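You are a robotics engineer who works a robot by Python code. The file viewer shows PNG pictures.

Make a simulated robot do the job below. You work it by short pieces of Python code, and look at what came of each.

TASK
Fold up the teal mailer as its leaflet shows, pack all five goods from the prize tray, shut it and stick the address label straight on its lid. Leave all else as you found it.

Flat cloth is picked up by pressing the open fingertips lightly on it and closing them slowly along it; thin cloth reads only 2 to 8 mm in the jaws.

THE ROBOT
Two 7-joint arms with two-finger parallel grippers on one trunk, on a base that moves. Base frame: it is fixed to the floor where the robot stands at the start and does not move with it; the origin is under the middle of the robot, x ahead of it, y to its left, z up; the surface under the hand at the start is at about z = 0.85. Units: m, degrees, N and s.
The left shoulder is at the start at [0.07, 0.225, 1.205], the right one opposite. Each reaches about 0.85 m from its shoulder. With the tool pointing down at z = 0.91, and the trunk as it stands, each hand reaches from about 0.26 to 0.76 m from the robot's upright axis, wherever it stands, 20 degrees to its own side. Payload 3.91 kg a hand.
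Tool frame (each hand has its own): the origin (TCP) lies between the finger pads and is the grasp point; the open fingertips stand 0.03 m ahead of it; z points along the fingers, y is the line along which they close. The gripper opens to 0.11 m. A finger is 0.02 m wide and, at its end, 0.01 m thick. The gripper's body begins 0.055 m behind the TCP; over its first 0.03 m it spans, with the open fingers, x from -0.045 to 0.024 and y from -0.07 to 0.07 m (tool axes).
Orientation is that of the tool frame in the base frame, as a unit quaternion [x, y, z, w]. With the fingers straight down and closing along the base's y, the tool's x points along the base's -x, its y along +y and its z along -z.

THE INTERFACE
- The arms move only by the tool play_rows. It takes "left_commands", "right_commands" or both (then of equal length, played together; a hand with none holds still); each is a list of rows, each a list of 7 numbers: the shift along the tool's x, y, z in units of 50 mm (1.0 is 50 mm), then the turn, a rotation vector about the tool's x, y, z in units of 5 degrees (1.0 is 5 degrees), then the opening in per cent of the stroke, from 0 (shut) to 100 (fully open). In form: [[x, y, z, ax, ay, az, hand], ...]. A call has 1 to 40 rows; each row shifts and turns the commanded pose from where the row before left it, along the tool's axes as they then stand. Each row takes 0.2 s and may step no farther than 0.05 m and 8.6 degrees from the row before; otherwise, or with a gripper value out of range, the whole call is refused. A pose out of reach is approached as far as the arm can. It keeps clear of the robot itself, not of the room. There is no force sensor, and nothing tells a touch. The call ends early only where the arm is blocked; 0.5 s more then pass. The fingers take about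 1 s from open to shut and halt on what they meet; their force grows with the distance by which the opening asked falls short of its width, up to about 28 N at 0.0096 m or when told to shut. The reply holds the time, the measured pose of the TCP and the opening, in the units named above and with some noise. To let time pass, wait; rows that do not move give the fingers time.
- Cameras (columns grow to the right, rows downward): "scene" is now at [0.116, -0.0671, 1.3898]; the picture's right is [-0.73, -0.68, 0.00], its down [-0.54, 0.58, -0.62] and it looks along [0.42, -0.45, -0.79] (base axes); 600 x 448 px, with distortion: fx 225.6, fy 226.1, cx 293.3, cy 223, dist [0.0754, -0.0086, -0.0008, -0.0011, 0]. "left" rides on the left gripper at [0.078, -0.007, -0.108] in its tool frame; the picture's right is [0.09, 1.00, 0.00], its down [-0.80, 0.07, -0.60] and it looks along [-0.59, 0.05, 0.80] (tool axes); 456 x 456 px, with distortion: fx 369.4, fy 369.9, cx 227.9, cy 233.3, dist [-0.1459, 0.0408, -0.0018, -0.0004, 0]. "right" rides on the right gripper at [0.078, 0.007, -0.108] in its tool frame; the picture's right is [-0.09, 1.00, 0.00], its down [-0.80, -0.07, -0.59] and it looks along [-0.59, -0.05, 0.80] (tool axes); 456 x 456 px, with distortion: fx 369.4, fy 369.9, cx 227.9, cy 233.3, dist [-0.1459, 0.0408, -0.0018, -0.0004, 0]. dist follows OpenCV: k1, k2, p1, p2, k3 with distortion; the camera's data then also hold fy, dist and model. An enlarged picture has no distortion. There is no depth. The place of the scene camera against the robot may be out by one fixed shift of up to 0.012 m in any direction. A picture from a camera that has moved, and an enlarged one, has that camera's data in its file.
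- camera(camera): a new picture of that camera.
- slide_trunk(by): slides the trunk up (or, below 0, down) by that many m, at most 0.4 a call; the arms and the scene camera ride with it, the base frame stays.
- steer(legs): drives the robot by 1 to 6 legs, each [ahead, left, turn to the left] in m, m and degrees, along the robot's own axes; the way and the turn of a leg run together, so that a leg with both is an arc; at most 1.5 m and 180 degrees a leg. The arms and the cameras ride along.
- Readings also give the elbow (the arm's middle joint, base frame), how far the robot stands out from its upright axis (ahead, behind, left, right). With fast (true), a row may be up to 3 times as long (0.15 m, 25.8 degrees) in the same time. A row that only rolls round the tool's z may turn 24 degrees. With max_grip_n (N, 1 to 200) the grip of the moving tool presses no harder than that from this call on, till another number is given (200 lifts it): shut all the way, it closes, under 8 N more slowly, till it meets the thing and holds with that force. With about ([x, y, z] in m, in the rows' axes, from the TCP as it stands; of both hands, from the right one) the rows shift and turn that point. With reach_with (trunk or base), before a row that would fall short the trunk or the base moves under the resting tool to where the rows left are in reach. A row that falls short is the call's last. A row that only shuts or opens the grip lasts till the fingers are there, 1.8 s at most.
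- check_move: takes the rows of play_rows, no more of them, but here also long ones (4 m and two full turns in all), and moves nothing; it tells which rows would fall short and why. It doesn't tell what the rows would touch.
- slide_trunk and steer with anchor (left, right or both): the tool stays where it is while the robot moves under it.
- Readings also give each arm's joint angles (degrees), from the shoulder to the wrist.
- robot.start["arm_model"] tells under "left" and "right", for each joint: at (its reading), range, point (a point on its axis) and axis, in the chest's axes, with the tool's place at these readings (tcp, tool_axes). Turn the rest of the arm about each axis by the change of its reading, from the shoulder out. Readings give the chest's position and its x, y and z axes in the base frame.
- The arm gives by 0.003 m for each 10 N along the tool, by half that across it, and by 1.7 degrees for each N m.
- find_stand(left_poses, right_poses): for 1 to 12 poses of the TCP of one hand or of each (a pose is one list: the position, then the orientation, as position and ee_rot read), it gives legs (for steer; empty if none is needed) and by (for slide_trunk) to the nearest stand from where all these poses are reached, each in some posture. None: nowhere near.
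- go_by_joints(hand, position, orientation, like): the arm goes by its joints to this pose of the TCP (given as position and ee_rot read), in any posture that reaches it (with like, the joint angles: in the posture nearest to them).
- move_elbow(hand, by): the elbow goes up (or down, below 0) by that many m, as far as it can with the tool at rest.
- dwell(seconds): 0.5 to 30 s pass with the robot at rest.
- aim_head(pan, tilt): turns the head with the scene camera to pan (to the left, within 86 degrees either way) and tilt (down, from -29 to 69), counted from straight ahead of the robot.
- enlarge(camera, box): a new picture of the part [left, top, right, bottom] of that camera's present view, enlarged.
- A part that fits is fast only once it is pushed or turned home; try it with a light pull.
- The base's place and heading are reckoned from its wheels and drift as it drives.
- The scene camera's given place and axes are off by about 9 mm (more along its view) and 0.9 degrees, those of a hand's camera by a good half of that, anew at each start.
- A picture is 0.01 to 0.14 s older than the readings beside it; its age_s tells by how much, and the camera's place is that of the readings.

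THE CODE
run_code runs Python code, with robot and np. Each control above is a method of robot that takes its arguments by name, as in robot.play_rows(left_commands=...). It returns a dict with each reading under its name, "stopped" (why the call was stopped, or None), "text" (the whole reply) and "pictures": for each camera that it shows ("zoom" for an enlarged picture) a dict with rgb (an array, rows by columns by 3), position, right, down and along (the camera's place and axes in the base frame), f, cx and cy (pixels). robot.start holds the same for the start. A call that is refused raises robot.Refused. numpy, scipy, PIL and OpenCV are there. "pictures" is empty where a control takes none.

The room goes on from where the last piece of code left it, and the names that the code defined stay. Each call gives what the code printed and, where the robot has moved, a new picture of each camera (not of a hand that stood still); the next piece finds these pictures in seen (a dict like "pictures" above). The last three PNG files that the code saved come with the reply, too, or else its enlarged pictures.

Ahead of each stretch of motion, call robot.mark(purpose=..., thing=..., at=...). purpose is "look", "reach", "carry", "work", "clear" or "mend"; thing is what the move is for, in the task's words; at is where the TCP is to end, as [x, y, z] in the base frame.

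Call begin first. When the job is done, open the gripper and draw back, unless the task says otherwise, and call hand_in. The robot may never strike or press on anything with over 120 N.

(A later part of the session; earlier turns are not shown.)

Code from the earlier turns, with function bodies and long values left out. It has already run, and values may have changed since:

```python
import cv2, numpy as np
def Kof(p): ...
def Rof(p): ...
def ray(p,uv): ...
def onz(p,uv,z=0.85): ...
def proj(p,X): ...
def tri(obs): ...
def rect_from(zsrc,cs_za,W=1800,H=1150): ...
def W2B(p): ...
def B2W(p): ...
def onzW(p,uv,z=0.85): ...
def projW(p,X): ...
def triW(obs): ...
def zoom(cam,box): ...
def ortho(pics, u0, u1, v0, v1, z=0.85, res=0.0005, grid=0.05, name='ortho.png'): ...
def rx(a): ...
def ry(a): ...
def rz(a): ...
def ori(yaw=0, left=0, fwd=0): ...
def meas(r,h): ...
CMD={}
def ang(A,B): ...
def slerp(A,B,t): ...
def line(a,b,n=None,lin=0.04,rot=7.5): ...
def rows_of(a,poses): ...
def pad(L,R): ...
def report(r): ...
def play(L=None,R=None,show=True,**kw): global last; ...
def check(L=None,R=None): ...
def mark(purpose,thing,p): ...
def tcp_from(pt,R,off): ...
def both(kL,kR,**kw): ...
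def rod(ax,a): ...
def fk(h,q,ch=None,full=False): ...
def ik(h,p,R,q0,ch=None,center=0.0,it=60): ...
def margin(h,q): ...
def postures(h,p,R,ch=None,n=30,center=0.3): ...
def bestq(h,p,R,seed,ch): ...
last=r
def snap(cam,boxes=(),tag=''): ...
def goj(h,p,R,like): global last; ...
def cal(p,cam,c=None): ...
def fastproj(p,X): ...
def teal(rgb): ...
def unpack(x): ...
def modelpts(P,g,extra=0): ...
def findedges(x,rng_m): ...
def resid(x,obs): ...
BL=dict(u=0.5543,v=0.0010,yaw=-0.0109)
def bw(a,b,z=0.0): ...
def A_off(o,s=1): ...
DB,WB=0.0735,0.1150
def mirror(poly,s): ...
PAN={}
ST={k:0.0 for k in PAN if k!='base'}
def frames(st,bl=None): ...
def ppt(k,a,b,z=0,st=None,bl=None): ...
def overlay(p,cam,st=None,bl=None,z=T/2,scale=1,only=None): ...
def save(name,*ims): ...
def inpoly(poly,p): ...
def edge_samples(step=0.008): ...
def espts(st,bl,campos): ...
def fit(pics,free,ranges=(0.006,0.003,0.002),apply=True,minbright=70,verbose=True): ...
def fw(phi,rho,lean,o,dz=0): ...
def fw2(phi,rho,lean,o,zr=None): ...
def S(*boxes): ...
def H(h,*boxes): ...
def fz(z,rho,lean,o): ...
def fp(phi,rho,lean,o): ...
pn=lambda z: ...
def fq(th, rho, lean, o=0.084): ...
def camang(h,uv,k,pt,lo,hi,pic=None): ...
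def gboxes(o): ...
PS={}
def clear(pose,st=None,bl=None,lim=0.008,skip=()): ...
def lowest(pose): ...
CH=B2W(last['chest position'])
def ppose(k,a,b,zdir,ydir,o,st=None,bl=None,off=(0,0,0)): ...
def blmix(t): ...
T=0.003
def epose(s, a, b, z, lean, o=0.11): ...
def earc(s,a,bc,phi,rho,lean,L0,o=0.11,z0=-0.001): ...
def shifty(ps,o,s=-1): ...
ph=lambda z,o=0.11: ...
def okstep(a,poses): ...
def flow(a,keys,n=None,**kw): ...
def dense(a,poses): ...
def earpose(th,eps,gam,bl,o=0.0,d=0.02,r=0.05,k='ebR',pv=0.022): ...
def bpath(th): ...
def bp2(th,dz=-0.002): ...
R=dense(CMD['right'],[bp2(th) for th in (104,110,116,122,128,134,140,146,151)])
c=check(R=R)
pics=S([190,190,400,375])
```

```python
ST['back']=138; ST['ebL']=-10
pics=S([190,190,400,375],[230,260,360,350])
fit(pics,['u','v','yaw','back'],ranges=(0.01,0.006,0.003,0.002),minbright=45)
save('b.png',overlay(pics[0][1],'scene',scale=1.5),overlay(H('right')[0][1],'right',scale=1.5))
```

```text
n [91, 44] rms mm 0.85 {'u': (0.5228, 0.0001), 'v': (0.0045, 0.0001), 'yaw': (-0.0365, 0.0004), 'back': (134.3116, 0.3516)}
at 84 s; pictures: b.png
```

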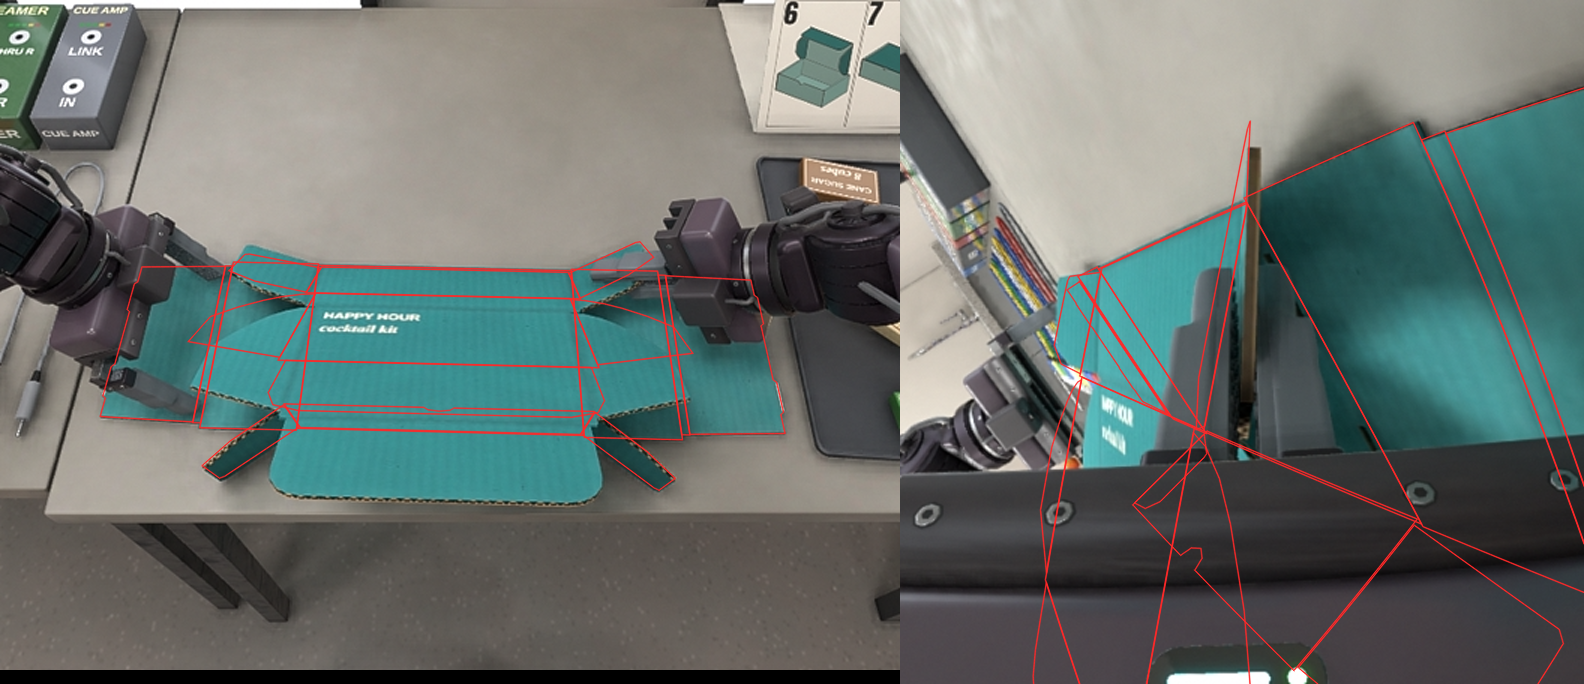

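```python
ST['back']=145; ST['ebL']=-18; ST['lid']=0
pics=S([190,190,400,375],[230,240,360,350])
fit(pics,['back','lid'],ranges=(0.006,0.003,0.002),minbright=25)
save('b.png',overlay(pics[1][1],'scene',scale=1.5),overlay(H('right')[0][1],'right',scale=1.5))
```

```text
n [123, 113] rms mm 0.56 {'back': (144.484, 0.1523), 'lid': (1.2139, 0.212)}
at 84 s; pictures: b.png
```

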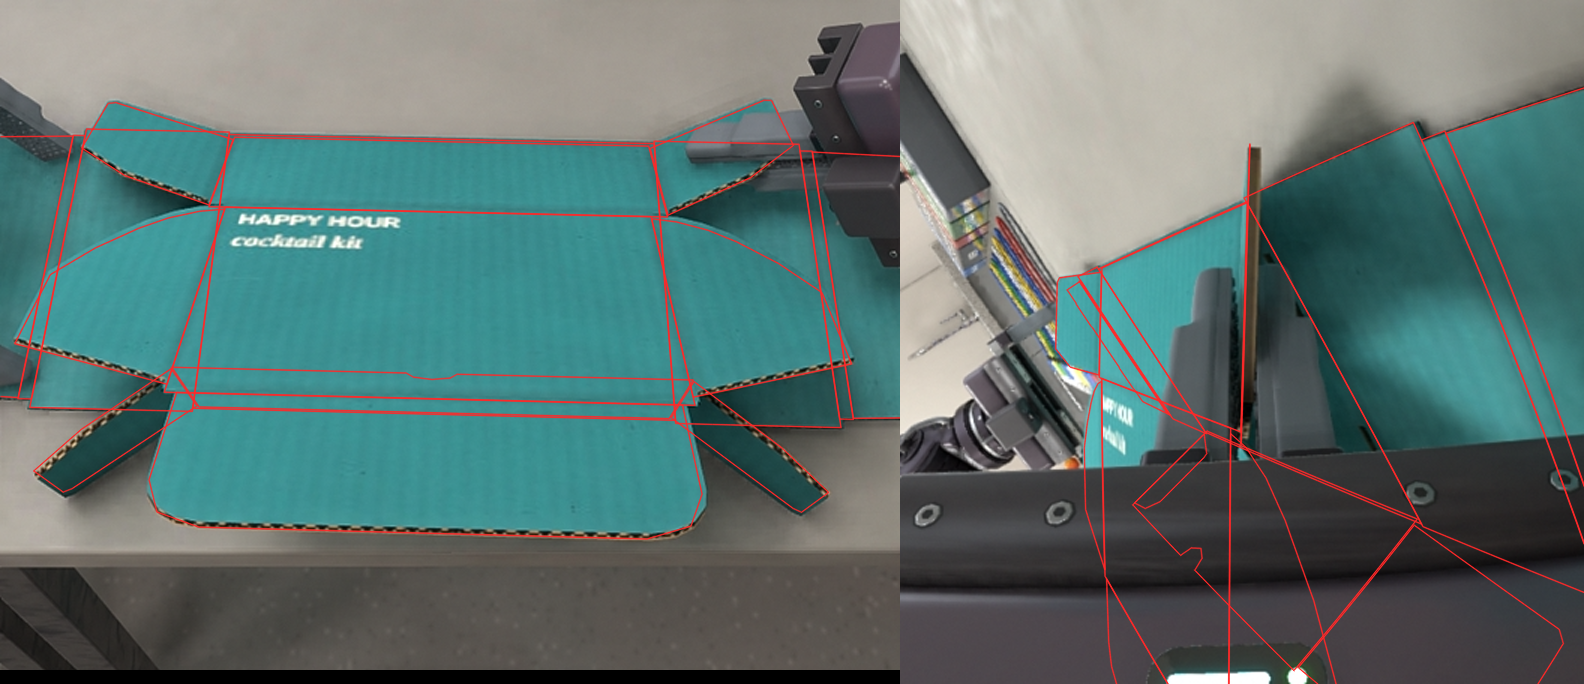

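```python
ST['lid']=0
BLr=dict(u=0.5245,v=0.0046,yaw=-0.023)
seq=[(146,-26,32),(139,-21,33),(132,-17,34),(125,-13,35),(118,-9,36),(111,-5,37),(104,0,38),(98,5,39),(92,11,40),(87,18,42),(83,25,44),(79,32,46),(76,40,48),(74,48,50),(73,56,52)]
Rr=[]
q=np.array(last['right_joint angles'])
for th,e,g in seq:
    ps,st=earpose(th,e,g,BLr); Rr.append(ps); q,mg=bestq('right',ps[0],ps[1],q,CH)
    print(th,e,g,np.round(ps[0],3),np.round(q),lowest(ps),clear(ps,st,BLr,skip=[('tip','ebR'),('fin','ebR')]))
R=dense(CMD['right'],Rr); print(len(R)); c=check(R=R)
```

```text
146 -26 32 [ 0.561 -0.152  0.899] [ 39.  56. -73.  88. -29.  18. -32.] {'body': 24, 'wrist': 67, 'cam': 59} 
139 -21 33 [ 0.565 -0.154  0.9  ] [ 35.  53. -64.  85. -35.  19. -28.] {'body': 23, 'wrist': 62, 'cam': 47} 
132 -17 34 [ 0.568 -0.155  0.901] [ 35.  52. -62.  82. -38.  21. -22.] {'body': 26, 'wrist': 61, 'cam': 40} 
125 -13 35 [ 0.572 -0.156  0.902] [ 36.  51. -63.  81. -40.  22. -15.] {'body': 30, 'wrist': 61, 'cam': 34} 
118 -9 36 [ 0.575 -0.157  0.903] [ 38.  51. -64.  79. -41.  23.  -7.] {'body': 36, 'wrist': 63, 'cam': 31} 
111 -5 37 [ 0.579 -0.157  0.904] [ 40.  50. -66.  78. -42.  23.   1.] {'body': 43, 'wrist': 67, 'cam': 30} 
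104 0 38 [ 0.581 -0.157  0.904] [ 40.  50. -66.  78. -42.  23.  10.] {'body': 52, 'wrist': 72, 'cam': 32} 
98 5 39 [ 0.582 -0.157  0.905] [ 41.  50. -66.  79. -42.  21.  19.] {'body': 60, 'wrist': 79, 'cam': 35} 
92 11 40 [ 0.583 -0.156  0.906] [ 41.  51. -66.  81. -42.  18.  28.] {'body': 70, 'wrist': 87, 'cam': 42} 
87 18 42 [ 0.582 -0.155  0.907] [ 40.  51. -65.  84. -42.  12.  38.] {'body': 73, 'wrist': 94, 'cam': 51} motor/dR 7
83 25 44 [ 0.581 -0.152  0.909] [ 40.  52. -64.  87. -43.   6.  47.] {'body': 74, 'wrist': 100, 'cam': 60} motor/dR 6
79 32 46 [ 0.58  -0.149  0.911] [ 41.  51. -65.  90. -45.  -0.  57.] {'body': 77, 'wrist': 108, 'cam': 72} motor/dR 7
76 40 48 [ 0.579 -0.145  0.913] [ 43.  51. -66.  92. -47.  -7.  68.] {'body': 82, 'wrist': 117, 'cam': 85} 
74 48 50 [ 0.576 -0.14   0.915] [ 45.  49. -68.  94. -49. -14.  79.] {'body': 88, 'wrist': 127, 'cam': 98} 
73 56 52 [ 0.574 -0.135  0.916] [ 47.  47. -69.  95. -53. -21.  89.] {'body': 95, 'wrist': 136, 'cam': 109} 
23
every row is in reach
at 84 s; pictures: scene
```

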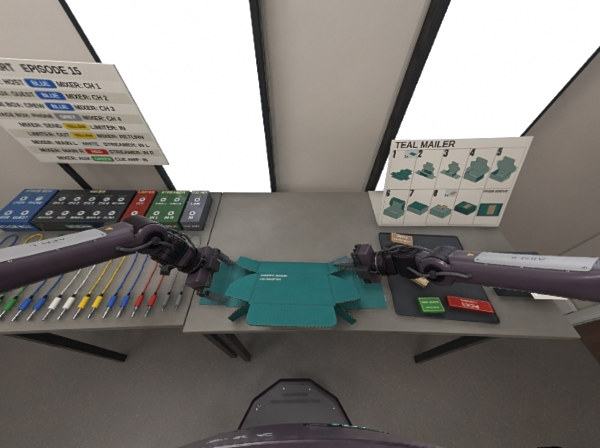

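```python
mark('work','teal mailer back wall and its right ear',R[-1][0])
e=R[-1]
r=play(R=R+[[e[0],e[1],0.04]])
BL.update(BLr); ST.update(back=72,ebR=35,ebL=-5)
pics=S([190,160,400,345],[220,170,365,275],[225,225,310,290])
fit(pics,['u','v','yaw','back','lid','ebL'],ranges=(0.012,0.006,0.003,0.002),minbright=45)
save('b.png',overlay(pics[0][1],'scene',scale=1.5),overlay(H('right')[0][1],'right',scale=1.5))
```

```text
left p [0.5272 0.2212 0.884 ] d_mm [-0.8  0.  11.5] drot [-0.5 -0.1 -0.5] open 0.1098 q [69.1, 55.9, -103.7, 88.4, -44.6, 13.2, 30.4]
right p [ 0.5751 -0.1352  0.9169] d_mm [ 1.  -0.2  0.7] drot [-0.1 -0.1  0.2] open 0.0396 q [70.8, 48.1, -101.1, 98.0, -40.1, -13.0, 101.6]
t 89.9 stopped None chest [ 0.0771 -0.0041  1.3452]
n [173, 107, 27] rms mm 0.58 {'u': (0.5247, 0.0001), 'v': (0.0044, 0.0001), 'yaw': (-0.0269, 0.0004), 'back': (65.3048, 0.1829), 'lid': (0.8153, 0.2612), 'ebL': (-3.4296, 0.3529)}
at 90 s; pictures: scene, right, b.png
```

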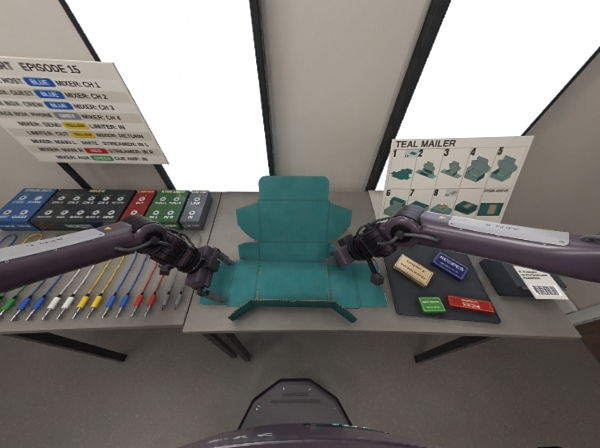

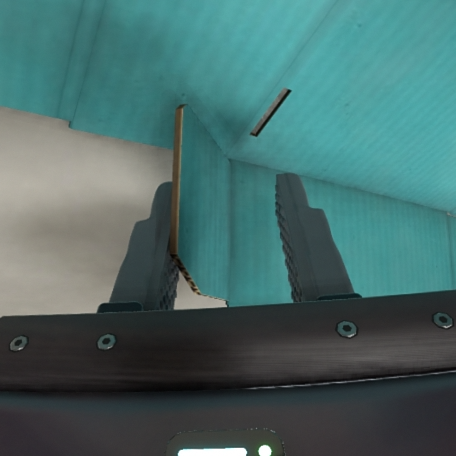

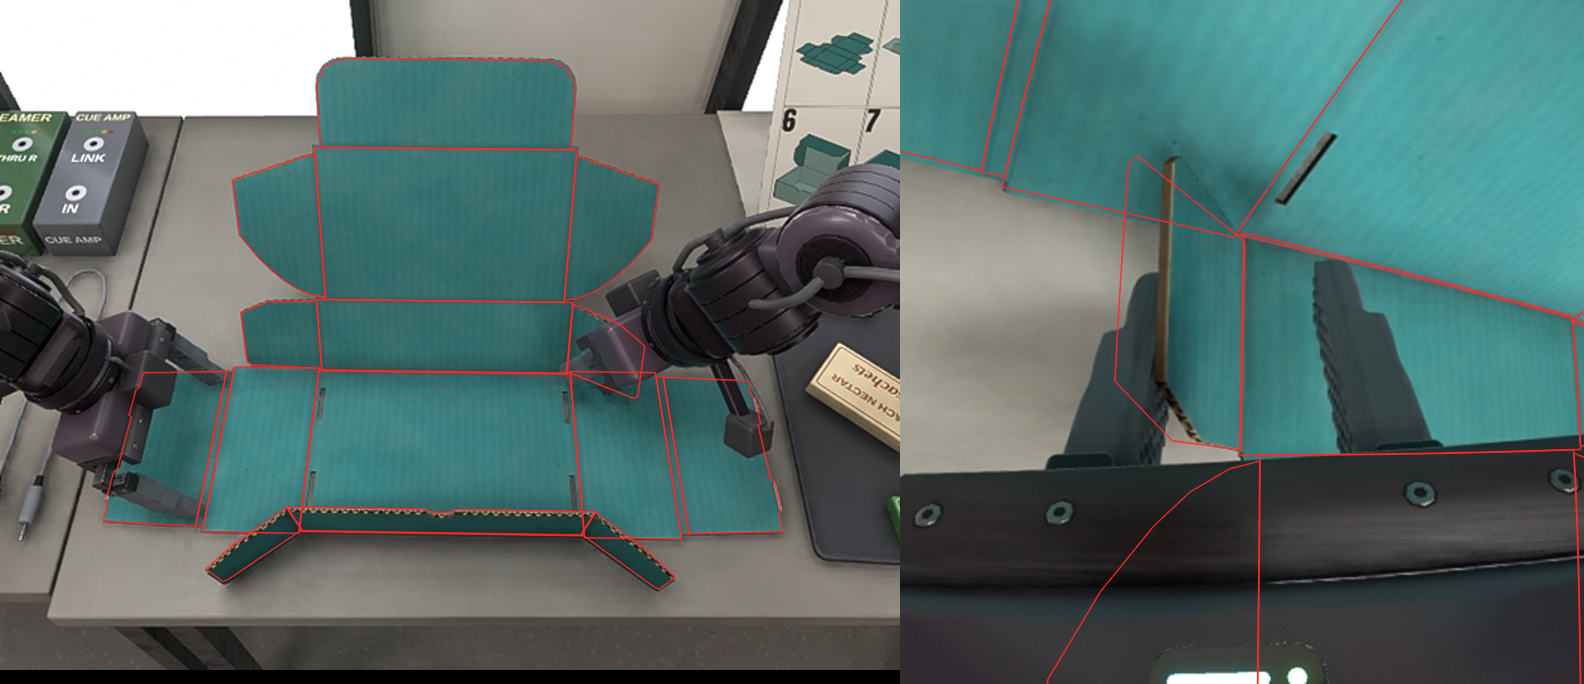

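```python
def earpush(k,th,eps,R,o,x=0.047,r=0.028,cx=-0.0095):
    s=1 if k[-1]=='L' else -1; w='back' if k[1]=='b' else 'front'; sa=1 if w=='back' else -1
    st={**ST,w:th,k:eps}; P=ppt(k,sa*(DB+r),s*(0.1122+x),-T/2,st=st)
    return [tcp_from(P,R,[cx,s*o/2,0.03]),R,o],st
YW=np.degrees(BL['yaw'])
print(np.round(CMD['right'][1],2))
Rr=[]
for th,e,yaw,le,fw_,x,rr in [(65,62,28,-20,-18,.034,.03),(65,76,20,-15,-16,.037,.03),(65,92,12,-11,-14,.041,.029),(64,108,6,-8,-12,.044,.028),(63,124,2,-6,-11,.046,.027),(61,139,0,-5,-10,.048,.026),(59,151,0,-5,-10,.049,.025),(57,160,0,-5,-10,.05,.025)]:
    ps,st=earpush('ebR',th,e,ori(yaw+YW,left=le,fwd=fw_),0.045,x,rr); Rr.append(ps)
    print(th,e,np.round(ps[0],3),round(ang(ps[1],CMD['right'][1])),clear(ps,st))
R=dense(CMD['right'],Rr); print(len(R)); c=check(R=R)
```

```text
[[-0.81 -0.52  0.27]
 [-0.42  0.84  0.34]
 [-0.4   0.16 -0.9 ]]
65 62 [ 0.553 -0.122  0.917] 2 tip-/ebR 0, fin-/ebR 0
65 76 [ 0.551 -0.11   0.921] 10 tip-/ebR 1, fin-/ebR 3
65 92 [ 0.549 -0.095  0.924] 19 tip-/ebR 1, fin-/ebR 6
64 108 [ 0.552 -0.08   0.924] 26 tip-/ebR 0
63 124 [ 0.558 -0.066  0.922] 31 tip-/ebR -0
61 139 [ 0.566 -0.054  0.919] 34 tip-/ebR 1
59 151 [ 0.573 -0.047  0.915] 34 tip-/ebR 2
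57 160 [ 0.58  -0.043  0.912] 34 tip-/ebR 2
10
every row is in reach
at 90 s; pictures: scene
```

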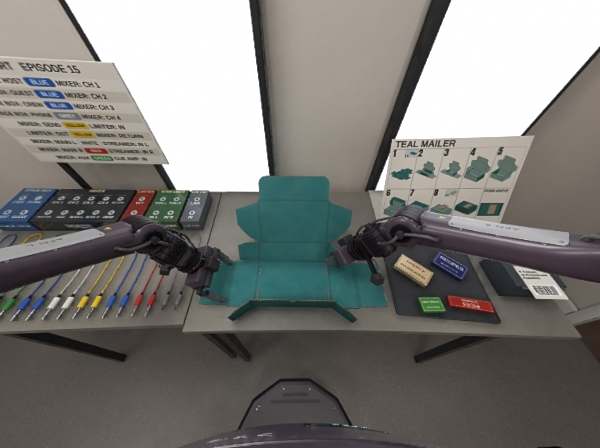

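```python
mark('work','teal mailer right back ear',R[-1][0])
r=play(R=R)
ST.update(back=58,ebR=158)
pics=S([190,160,400,345],[220,170,365,275])
fit(pics,['u','v','yaw','back','lid'],ranges=(0.015,0.008,0.004,0.002),minbright=45)
save('b.png',overlay(pics[0][1],'scene',scale=1.5),overlay(H('right')[0][1],'right',scale=1.5))
```

```text
left p [0.5272 0.2214 0.884 ] d_mm [-0.7  0.2 11.5] drot [-0.7  0.  -0.5] open 0.1098 q [68.8, 55.7, -103.8, 88.1, -44.2, 13.2, 30.3]
right p [ 0.5807 -0.0427  0.9118] d_mm [ 0.5  0.5 -0.1] drot [-0.1  0.1  0.3] open 0.0448 q [69.2, 21.5, -93.8, 81.1, -65.2, -22.9, 145.6]
t 93.1 stopped None chest [ 0.0776 -0.0019  1.347 ]
n [162, 91] rms mm 0.63 {'u': (0.5248, 0.0001), 'v': (0.0045, 0.0001), 'yaw': (-0.028, 0.0004), 'back': (53.7282, 0.3209), 'lid': (0.5327, 0.6061)}
at 93 s; pictures: scene, right, b.png
```

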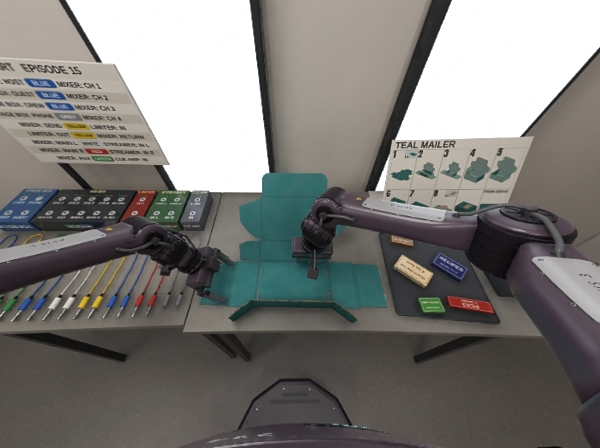

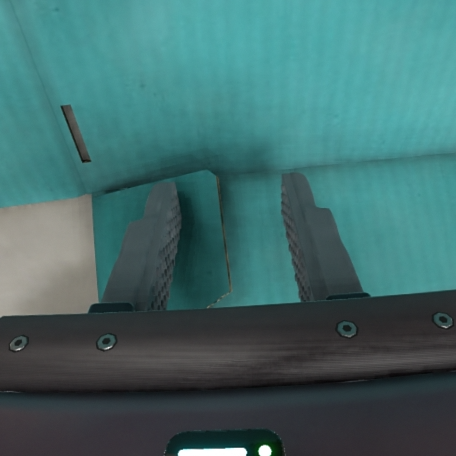

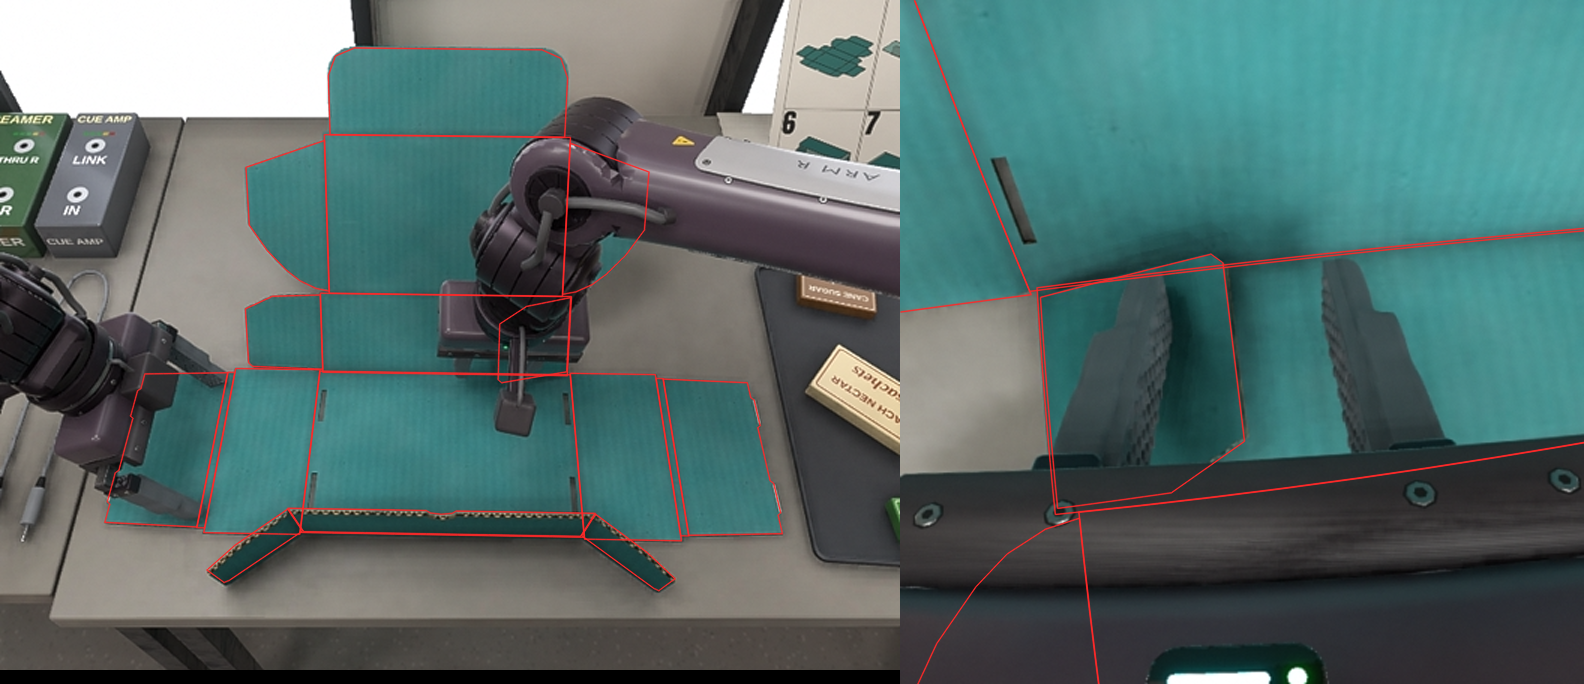

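```python
Rp=ori(YW,left=-5,fwd=-10)
a=[earpush('ebR',th,e,Rp,0.045,0.05,0.025)[0] for th,e in [(53,163),(52,167),(52,167)]]
b=[earpush('ebR',th,e,Rp,0.045,x,rr)[0] for th,e,x,rr in [(57,152,.05,.026),(61,128,.05,.028),(64,102,.05,.031),(65,76,.054,.036)]]
def earpush0(k,th,eps,R,x=0.048,r=0.028):
    s=1 if k[-1]=='L' else -1; w='back' if k[1]=='b' else 'front'; sa=1 if w=='back' else -1
    st={**ST,w:th,k:eps}; Rq,t=frames(st)[k]; P=Rq@np.array([sa*(DB+r),s*(0.1122+x),-T/2])+t; n=-Rq[:,2]
    nl=R.T@n; off=np.array([0.0095*np.clip(-nl[0]*4,-1,1),0.009*np.clip(-nl[1]*4,-1,1),0.03])
    return [tcp_from(P,R,off),R,0.0],st
Rv=ori(YW,left=-5)
st0={**ST,'back':65,'ebR':85}
k=[[bw(-0.012,-0.128,0.105),ori(YW,left=-5,fwd=-6),0.02],[bw(-0.07,-0.135,0.128),Rv,0.0],[bw(-0.125,-0.135,0.11),Rv,0.0],[bw(-0.130,-0.135,0.062),Rv,0.0]]
R=a+b+flow(b[-1],k,lin=0.035)
for ps in R[6:]: print(np.round(ps[0],3),clear(ps,st0))
fe=[earpush0('efR',th,e,Rv) for th,e in [(84,-28),(86,-8),(87,14),(87,38),(86,62),(84,86),(82,108),(79,128),(76,145),(74,157),(73,163)]]
for ps,st in fe: print(np.round(ps[0],3),clear(ps,{**st,'back':65,'ebR':85}))
```

```text
[ 0.548 -0.103  0.935] tip-/ebR 7
[ 0.532 -0.114  0.944] 
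[ 0.51  -0.123  0.954] 
[ 0.483 -0.127  0.968] 
[ 0.453 -0.128  0.977] 
[ 0.418 -0.128  0.972] 
[ 0.396 -0.127  0.959] 
[ 0.392 -0.127  0.937] 
[ 0.391 -0.127  0.911] fin-/efR 5
[ 0.411 -0.14   0.907] tip+/efR 2, fin+/efR -2, tip-/efR -2, fin-/efR -9
[ 0.427 -0.15   0.909] tip+/efR -1, fin+/efR -4, tip-/efR -2, fin-/efR -6
[ 0.446 -0.164  0.909] tip+/efR -0, fin+/efR -4, tip-/efR 2, fin-/efR -0
[ 0.464 -0.156  0.91 ] tip+/efR 0, fin+/efR -5, tip-/efR 6, fin-/efR 5
[ 0.477 -0.142  0.911] tip+/efR 0, fin+/efR -5, tip-/efR 8
[ 0.49  -0.123  0.913] tip+/efR -1, fin+/efR -7
[ 0.5   -0.105  0.914] tip+/efR 1, fin+/efR -3
[ 0.491 -0.09   0.915] tip+/efR 1, fin+/efR -1, tip-/efR 7
[ 0.48  -0.08   0.914] tip+/efR 1, fin+/efR 2, tip-/efR 6
[ 0.47  -0.074  0.913] tip+/efR 1, fin+/efR 3, tip-/efR 4
[ 0.465 -0.072  0.911] tip+/efR 0, fin+/efR 4, tip-/efR 3
at 93 s; pictures: none, as the robot has not moved
```

```python
k=[[bw(-0.012,-0.128,0.105),ori(YW,left=-5,fwd=-6),0.02],[bw(-0.07,-0.135,0.130),Rv,0.0],[bw(-0.128,-0.133,0.112),Rv,0.0],[bw(-0.134,-0.131,0.062),Rv,0.0]]
mark('work','teal mailer right back ear',a[-1][0])
r=play(R=dense(CMD['right'],a),show=False)
p1=H('right')[0]
R=dense(CMD['right'],b+flow(b[-1],k,lin=0.038))
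mark('reach','teal mailer right front ear',R[-1][0])
r=play(R=R)
ST.update(back=65,ebR=85)
pics=S([190,160,400,345],[220,170,365,275],[290,230,370,300])
fit(pics,['u','v','yaw','back','lid'],ranges=(0.015,0.008,0.004,0.002),minbright=45)
save('b.png',overlay(pics[0][1],'scene',scale=1.5),overlay(pics[2][1],'scene',scale=1.5))
save('a.png',overlay(p1[1],'right',st={**ST,'back':52,'ebR':166},scale=1.5),overlay(H('right')[0][1],'right',scale=1.5))
```

```text
left p [0.5273 0.2213 0.884 ] d_mm [-0.7  0.1 11.5] drot [-0.6  0.1 -0.5] open 0.1098 q [68.9, 55.7, -103.8, 88.1, -44.4, 13.2, 30.4]
right p [ 0.3876 -0.1214  0.9113] d_mm [ 0.4  1.3 -0.2] drot [-0.3 -0.1 -0.2] open 0.0000 q [68.6, 43.6, -103.9, 119.0, -66.5, -25.9, 162.2]
t 97.0 stopped None chest [ 0.0789 -0.0031  1.3459]
n [141, 114, 19] rms mm 0.67 {'u': (0.5252, 0.0001), 'v': (0.0045, 0.0001), 'yaw': (-0.0275, 0.0005), 'back': (51.5878, 0.3066), 'lid': (0.9955, 0.5375)}
at 97 s; pictures: scene, right, b.png, a.png
```

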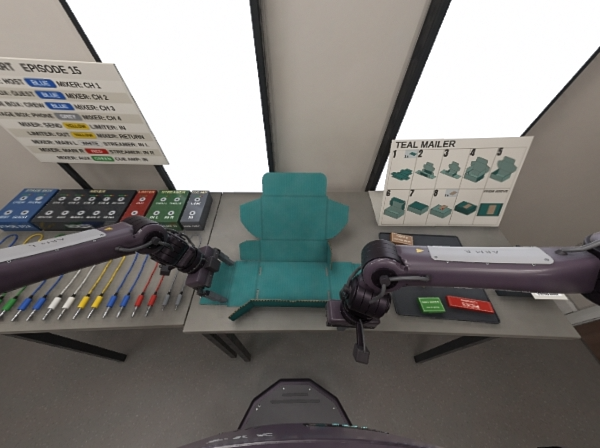

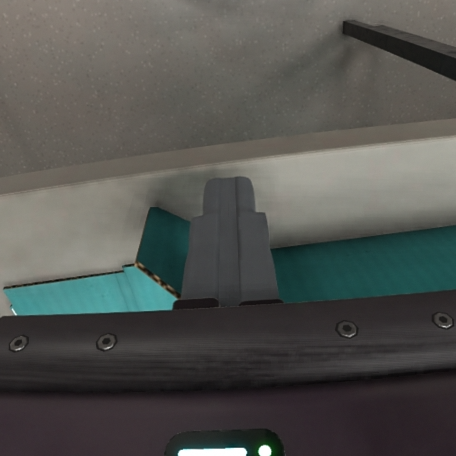

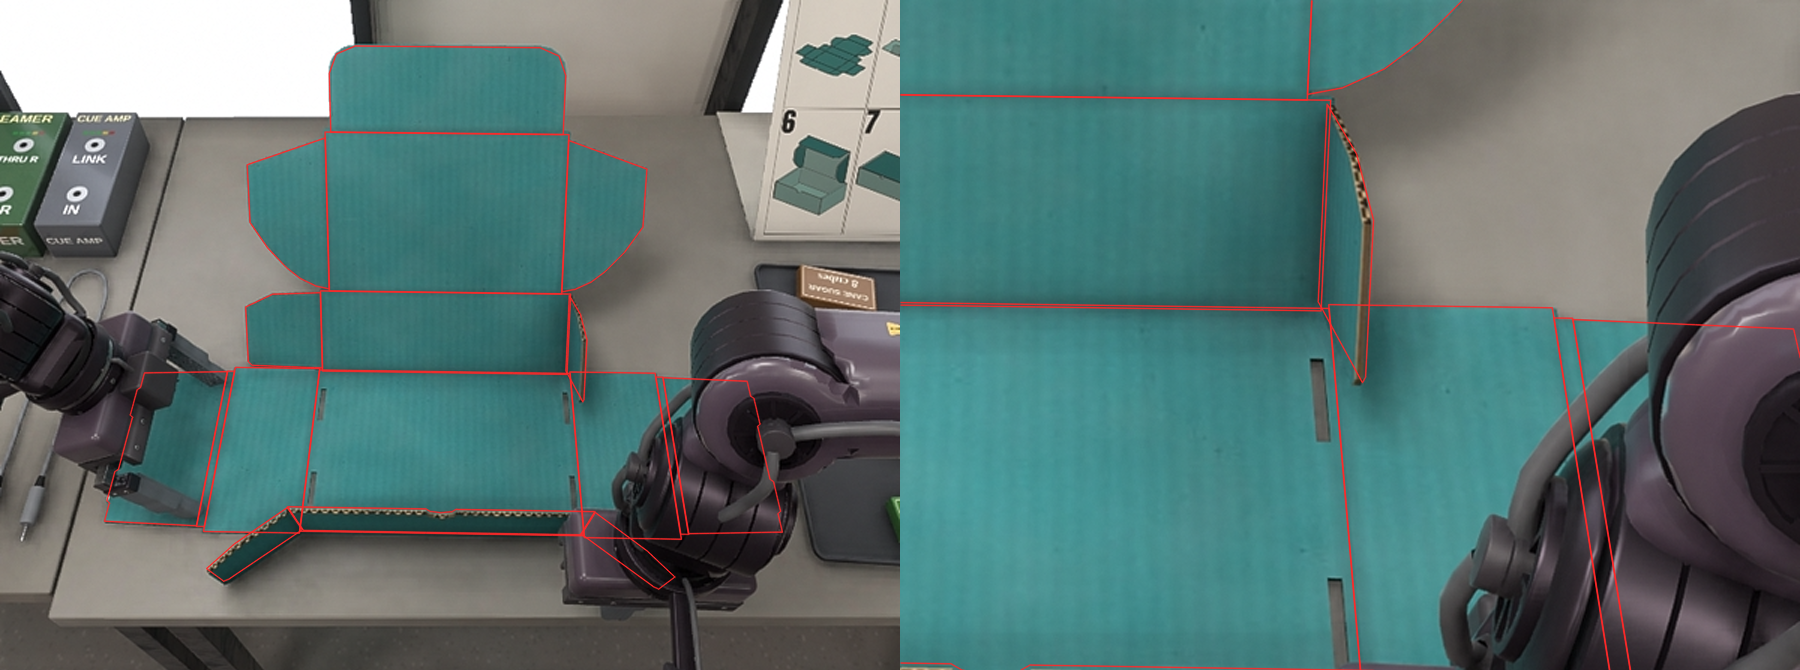

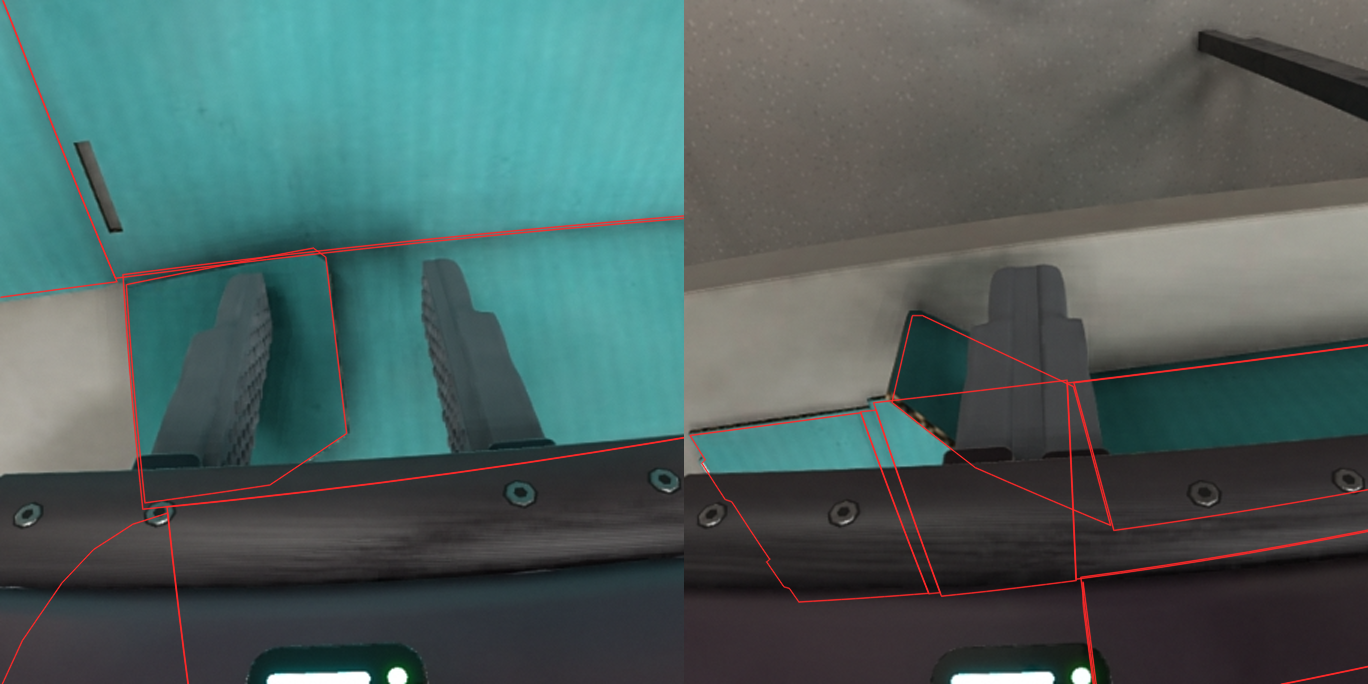

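```python
def dist_to(pose,k,st,names,bl=None):
    p,R,o=pose; Rk,t=frames(st,bl)[k]; X=PS2[k]@Rk.T+t; best=1
    for n,(Rb,c,hs) in gboxes(o).items():
        if n not in names: continue
        q=np.abs((X-(p+R@c))@(R@Rb))-hs; best=min(best,(np.linalg.norm(np.maximum(q,0),axis=1)+np.minimum(q.max(1),0)).min()-T/2)
    return best
PS2={}
for k,v in PAN.items():
    poly=np.array(v['poly']); g=[(a,b) for a in np.arange(poly[:,0].min(),poly[:,0].max(),0.002) for b in np.arange(poly[:,1].min(),poly[:,1].max(),0.002) if inpoly(poly,(a,b))]
    PS2[k]=np.r_[np.c_[np.array(g),np.zeros(len(g))],PS[k]]
def touch(k,ab,st,R,o,sy,side=-1,both_=False,bl=None):
    # put finger sy (tip centre) against the face of panel k (side -1: outer face) over the panel point ab
    Rk,t=frames(st,bl)[k]; P=Rk@np.r_[ab,0]+t; n=Rk[:,2]*side
    names=['tip+','fin+','tip-','fin-'] if both_ else (['tip+','fin+'] if sy>0 else ['tip-','fin-'])
    off=np.array([0,0 if both_ else sy*(o/2+0.005),0.03]); d=0.06
    for i in range(25):
        g=dist_to([tcp_from(P+n*d,R,off),R,o],k,st,names,bl)
        if abs(g)<0.0002: break
        d-=g*0.9
    return [tcp_from(P+n*d,R,off),R,o]
def frontear(s,seq):
    k='efL' if s>0 else 'efR'; out=[]
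    for th,e,yaw,o,x in seq:
        st={**ST,'front':th,k:e}; R=ori(YW-s*yaw,left=s*3,fwd=-6.5*min(1,yaw/60))
        out.append((touch(k,(-(DB+0.030),s*(0.1122+x)),st,R,o,s),st))
    return out
YW=np.degrees(BL['yaw'])
seq=[(84,-31,6,0.0,.046),(84,-22,14,0.0,.046),(85,-11,22,0.0,.046),(85,0,30,0.0,.046),(85,12,38,0.005,.046),(85,24,46,0.015,.046),(85,36,54,0.03,.046),(85,48,62,0.045,.046),(85,60,70,0.055,.046),(85,72,78,0.062,.045),(84,85,85,0.066,.044),(84,100,90,0.066,.044),(83,115,90,0.06,.045),(82,130,90,0.05,.047),(82,143,90,0.037,.048),(82,155,90,0.027,.048),(83,166,90,0.0175,.048)]
fe=frontear(-1,seq)
for (ps,st),sq in zip(fe,seq): print(sq,np.round(ps[0],3),clear(ps,st))
```

```text
(84, -31, 6, 0.0, 0.046) [ 0.401 -0.129  0.907] tip-/efR 8, fin-/efR 0
(84, -22, 14, 0.0, 0.046) [ 0.405 -0.136  0.907] tip-/efR 7, fin-/efR 0
(85, -11, 22, 0.0, 0.046) [ 0.414 -0.143  0.909] tip-/efR 6, fin-/efR 0
(85, 0, 30, 0.0, 0.046) [ 0.422 -0.148  0.909] tip-/efR 6, fin-/efR 0
(85, 12, 38, 0.005, 0.046) [ 0.431 -0.149  0.91 ] tip-/efR 5, fin-/efR 0
(85, 24, 46, 0.015, 0.046) [ 0.437 -0.147  0.911] tip-/efR 4, fin-/efR 0
(85, 36, 54, 0.03, 0.046) [ 0.441 -0.141  0.911] tip-/efR 3, fin-/efR 0
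(85, 48, 62, 0.045, 0.046) [ 0.443 -0.135  0.911] tip-/efR 2, fin-/efR 0
(85, 60, 70, 0.055, 0.046) [ 0.445 -0.13   0.911] tip-/efR 2, fin-/efR 1
(85, 72, 78, 0.062, 0.045) [ 0.446 -0.125  0.911] tip-/efR 1, fin-/efR 1
(84, 85, 85, 0.066, 0.044) [ 0.447 -0.119  0.911] tip-/efR 0, fin-/efR 0
(84, 100, 90, 0.066, 0.044) [ 0.449 -0.111  0.911] tip-/efR 1, fin-/efR 1
(83, 115, 90, 0.06, 0.045) [ 0.453 -0.1    0.912] tip-/efR 0, fin-/efR 1
(82, 130, 90, 0.05, 0.047) [ 0.455 -0.087  0.913] tip-/efR 2, fin-/efR 2
(82, 143, 90, 0.037, 0.048) [ 0.456 -0.076  0.913] tip+/front 2, fin+/front 1, tip-/efR 0, fin-/efR 1
(82, 155, 90, 0.027, 0.048) [ 0.453 -0.068  0.913] tip+/front 0, fin+/front -0, tip-/efR 1, fin-/efR 1
(83, 166, 90, 0.0175, 0.048) [ 0.449 -0.063  0.911] tip+/front 1, fin+/front 1, tip-/efR 1, fin-/efR 1
at 97 s; pictures: none, as the robot has not moved
```

```python
def lead(ps,i0):
    out=[list(p) for p in ps]
    for i in range(i0,len(ps)-1): out[i][2]=(ps[i][2]+ps[i+1][2])/2
    return out
R=lead([p for p,_ in fe],11); R=dense(CMD['right'],R)+[R[-1]]
c=check(R=R)
mark('work','teal mailer right front ear',R[-1][0])
if 'short' not in c['text']: r=play(R=R)
ST.update(efR=165,front=83)
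pics=S([190,160,400,345],[215,275,345,345])
fit(pics,['u','v','yaw','back'],ranges=(0.006,0.003,0.002),minbright=45)
save('b.png',overlay(pics[1][1],'scene',scale=1.5),overlay(H('right')[0][1],'right',scale=1.5))
```

```text
every row is in reach
left p [0.5287 0.2222 0.8833] d_mm [ 0.8  1.  10.8] drot [-0.6  0.1 -0.2] open 0.1098 q [69.0, 56.0, -103.6, 88.5, -44.4, 13.0, 30.8]
right p [ 0.4482 -0.0632  0.911 ] d_mm [-0.7 -0.4 -0.4] drot [ 0.2 -0.   0. ] open 0.0174 q [78.6, 26.9, -111.8, 108.3, -62.5, -23.7, 79.6]
t 101.4 stopped None chest [ 0.0786 -0.0017  1.3448]
n [153, 30] rms mm 0.72 {'u': (0.5267, 0.0001), 'v': (0.0045, 0.0001), 'yaw': (-0.02, 0.0004), 'back': (51.3263, 0.1932)}
at 101 s; pictures: scene, right, b.png
```

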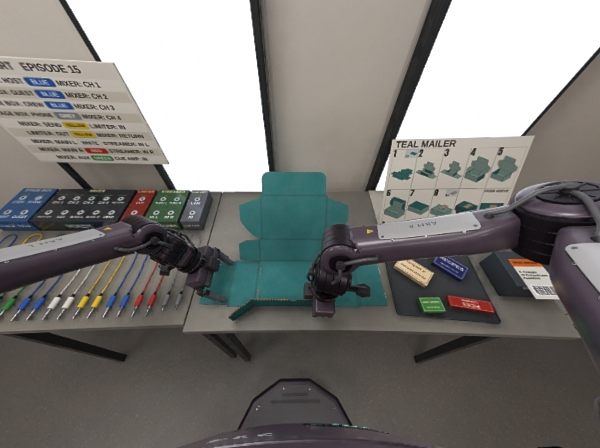

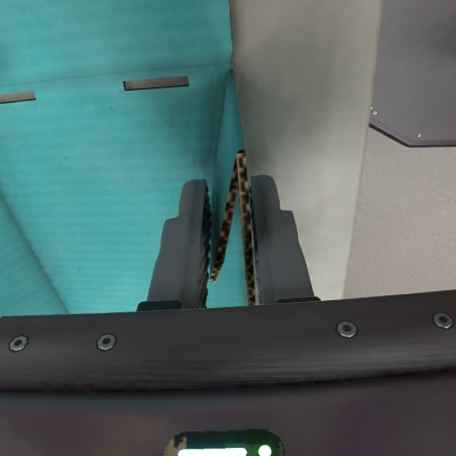

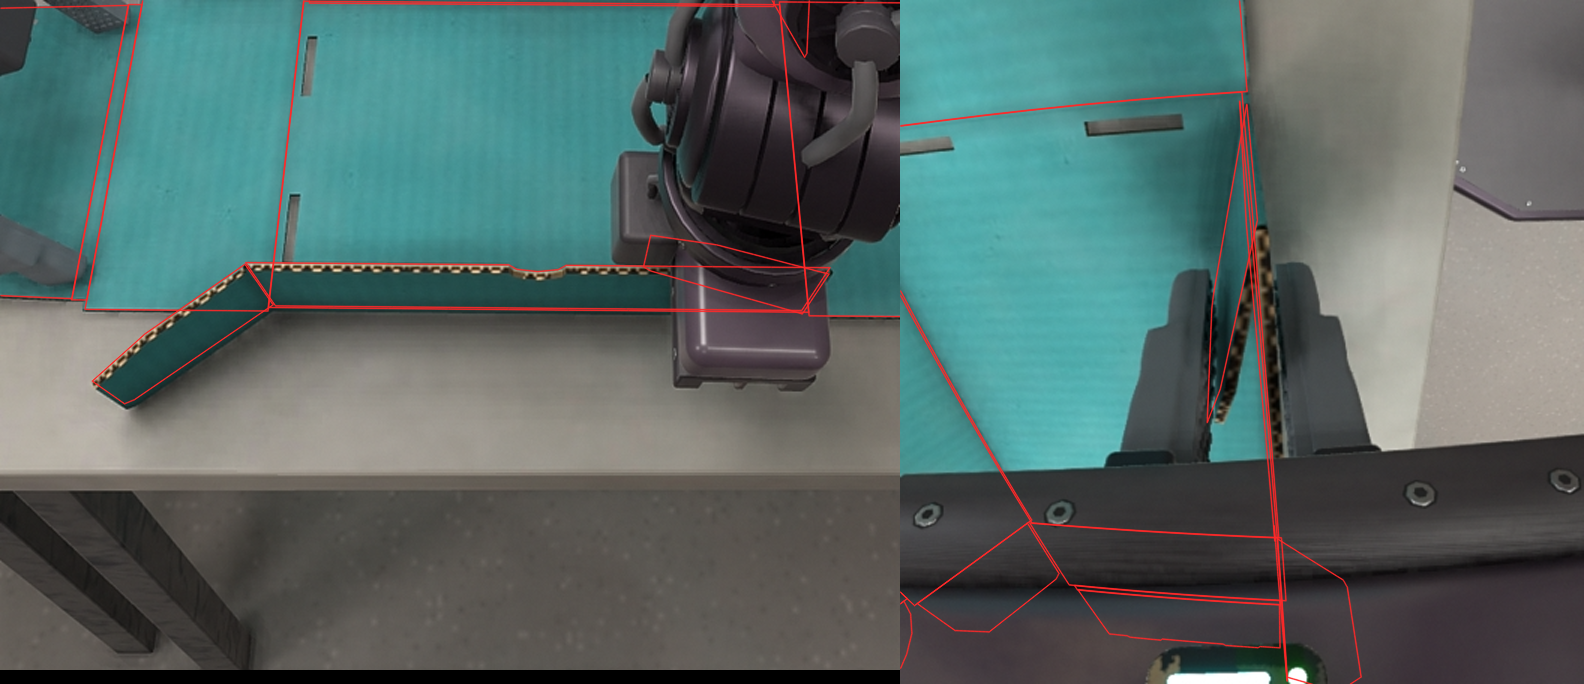

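```python
seq=[(83,152,90,0.034,.048),(83,132,90,0.054,.047),(83,110,90,0.068,.045),(83,88,90,0.072,.044),(83,68,90,0.072,.046)]
R=dense(CMD['right'],[p for p,_ in frontear(-1,seq)])
mark('clear','teal mailer right front ear',R[-1][0])
r=play(R=R)
ST.update(efR=85,front=83)
pics=S([190,160,400,345],[215,275,345,345])
save('b.png',overlay(pics[1][1],'scene',scale=1.5),overlay(H('right')[0][1],'right',scale=1.5))
```

```text
left p [0.5288 0.2219 0.8833] d_mm [ 0.9  0.7 10.8] drot [-0.7  0.   0.2] open 0.1098 q [69.0, 56.1, -103.5, 88.6, -44.4, 12.9, 31.0]
right p [ 0.4396 -0.137   0.9107] d_mm [0.4 1.6 0.2] drot [0.2 0.1 0.3] open 0.0721 q [81.1, 41.3, -116.1, 115.6, -57.7, -24.4, 70.5]
t 103.4 stopped None chest [ 0.0782 -0.0017  1.3446]
at 103 s; pictures: scene, right, b.png
```

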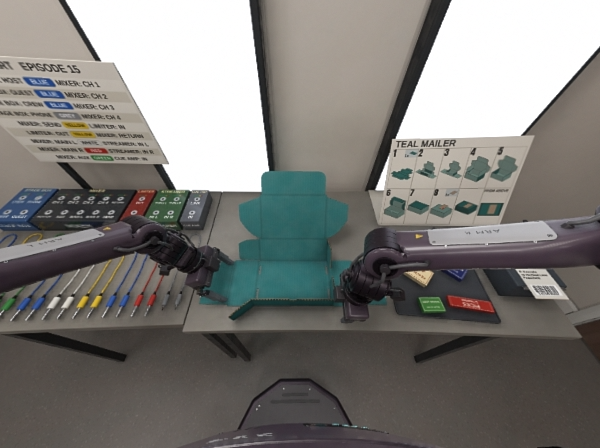

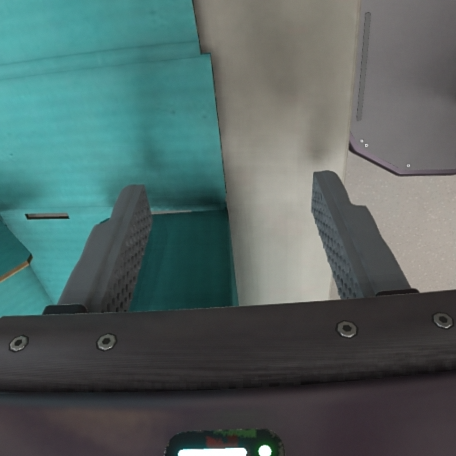

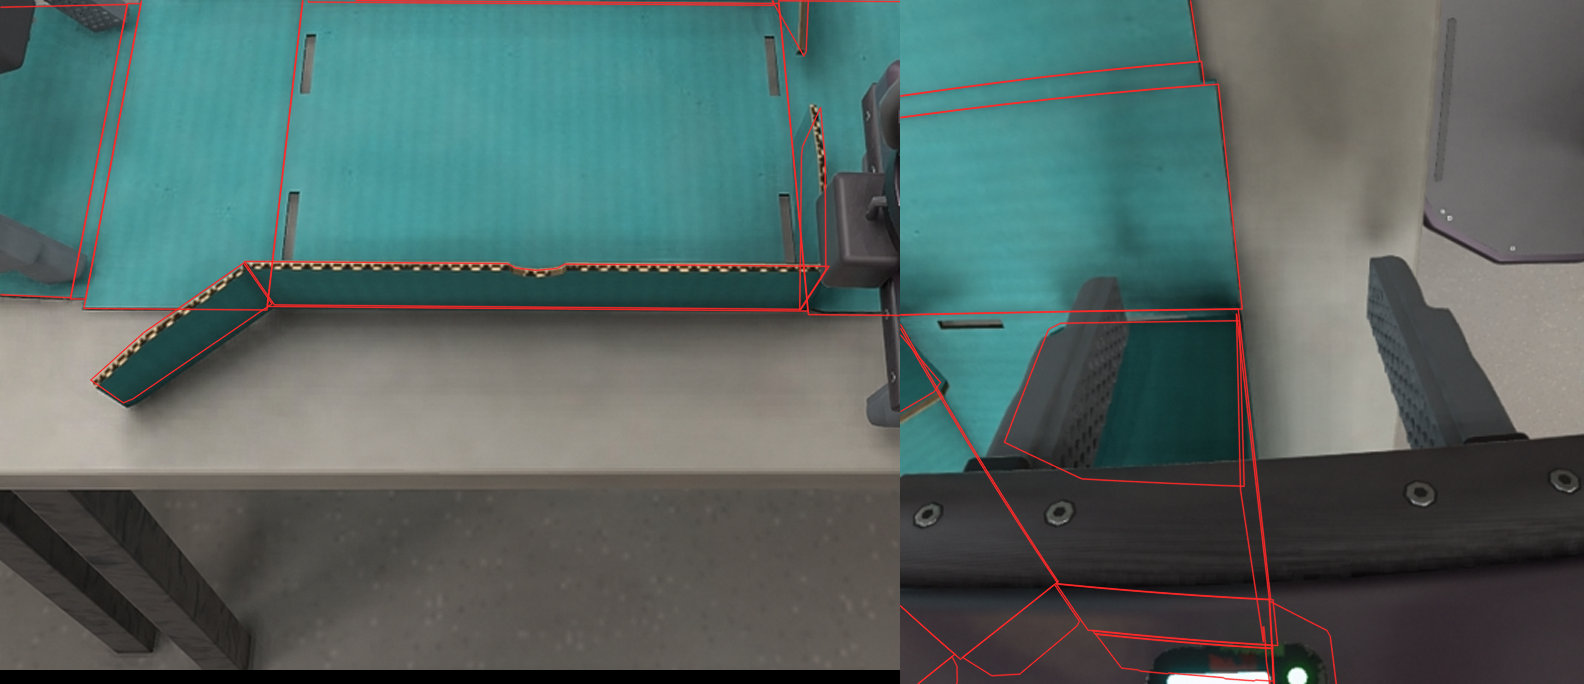

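```python
ST.update(efR=86,front=82.5,back=51.4,ebR=85,ebL=-3.4,efL=-36)
fit(S([190,160,400,345]),['u','v','yaw'],ranges=(0.004,0.002),minbright=45)
YW=np.degrees(BL['yaw'])
TB=87.0
Rf=ori(YW,fwd=-15); pf=tcp_from(bw(0.0215,-0.1122,0.003),Rf,[0.0095,0,0.03])
def about_back(p,R,dth):
    c=bw(DB,0,T/2); Q=rz(YW)@ry(-dth)@rz(-YW); return [c+Q@(p-c),Q@R]
def hold(th,o=0.0,back=0.0,dv=0.0):
    p,R=about_back(pf,Rf,th-TB); return [p-R[:,2]*back+[0,dv,0],R,o]
print(clear(hold(87,0.003),{**ST,'back':87,'ebR':90},lim=0.012))
g=hold(ST['back'],0.035,dv=-0.003); print(g[0],clear(g,lim=0.012))
c0=CMD['right']
ks=[[c0[0]+[0,-0.008,0.04],c0[1],0.06],[bw(-0.05,-0.14,0.135),ori(YW+65,fwd=-2),0.04],[bw(0.05,-0.122,0.15),ori(YW+20,fwd=12),0.035],hold(ST['back'],0.035,0.06,-0.003),g]
R=flow(c0,ks,rot=8.2)
for ps in R: 
    t=clear(ps,lim=0.007)
    if t: print(np.round(ps[0],3),t)
R2=[hold(ST['back'],0.0,dv=-0.001),hold(ST['back'])]
R3=[hold(th) for th in (54,59,65,71,77,82,85.5,87)]
R4=[[R3[-1][0]+[0,0,-d],R3[-1][1],0.0] for d in (0.003,0.006)]
c=check(R=R+R2+R3+R4); print(len(R))
```

```text
n [153] rms mm 0.77 {'u': (0.5281, 0.0001), 'v': (0.0044, 0.0001), 'yaw': (-0.0157, 0.0005)}
tip+/table 3, tip+/base 0, tip+/ebR -0, tip+/soR 3, fin+/ebR -0, tip-/table 3, tip-/base 0, tip-/ebR 0, tip-/soR -0, fin-/ebR 0, body/efR 8, motor/efR 8
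[ 0.5779 -0.1118  0.9072] 
every row is in reach
17
at 103 s; pictures: scene, 250_zoom.png
```

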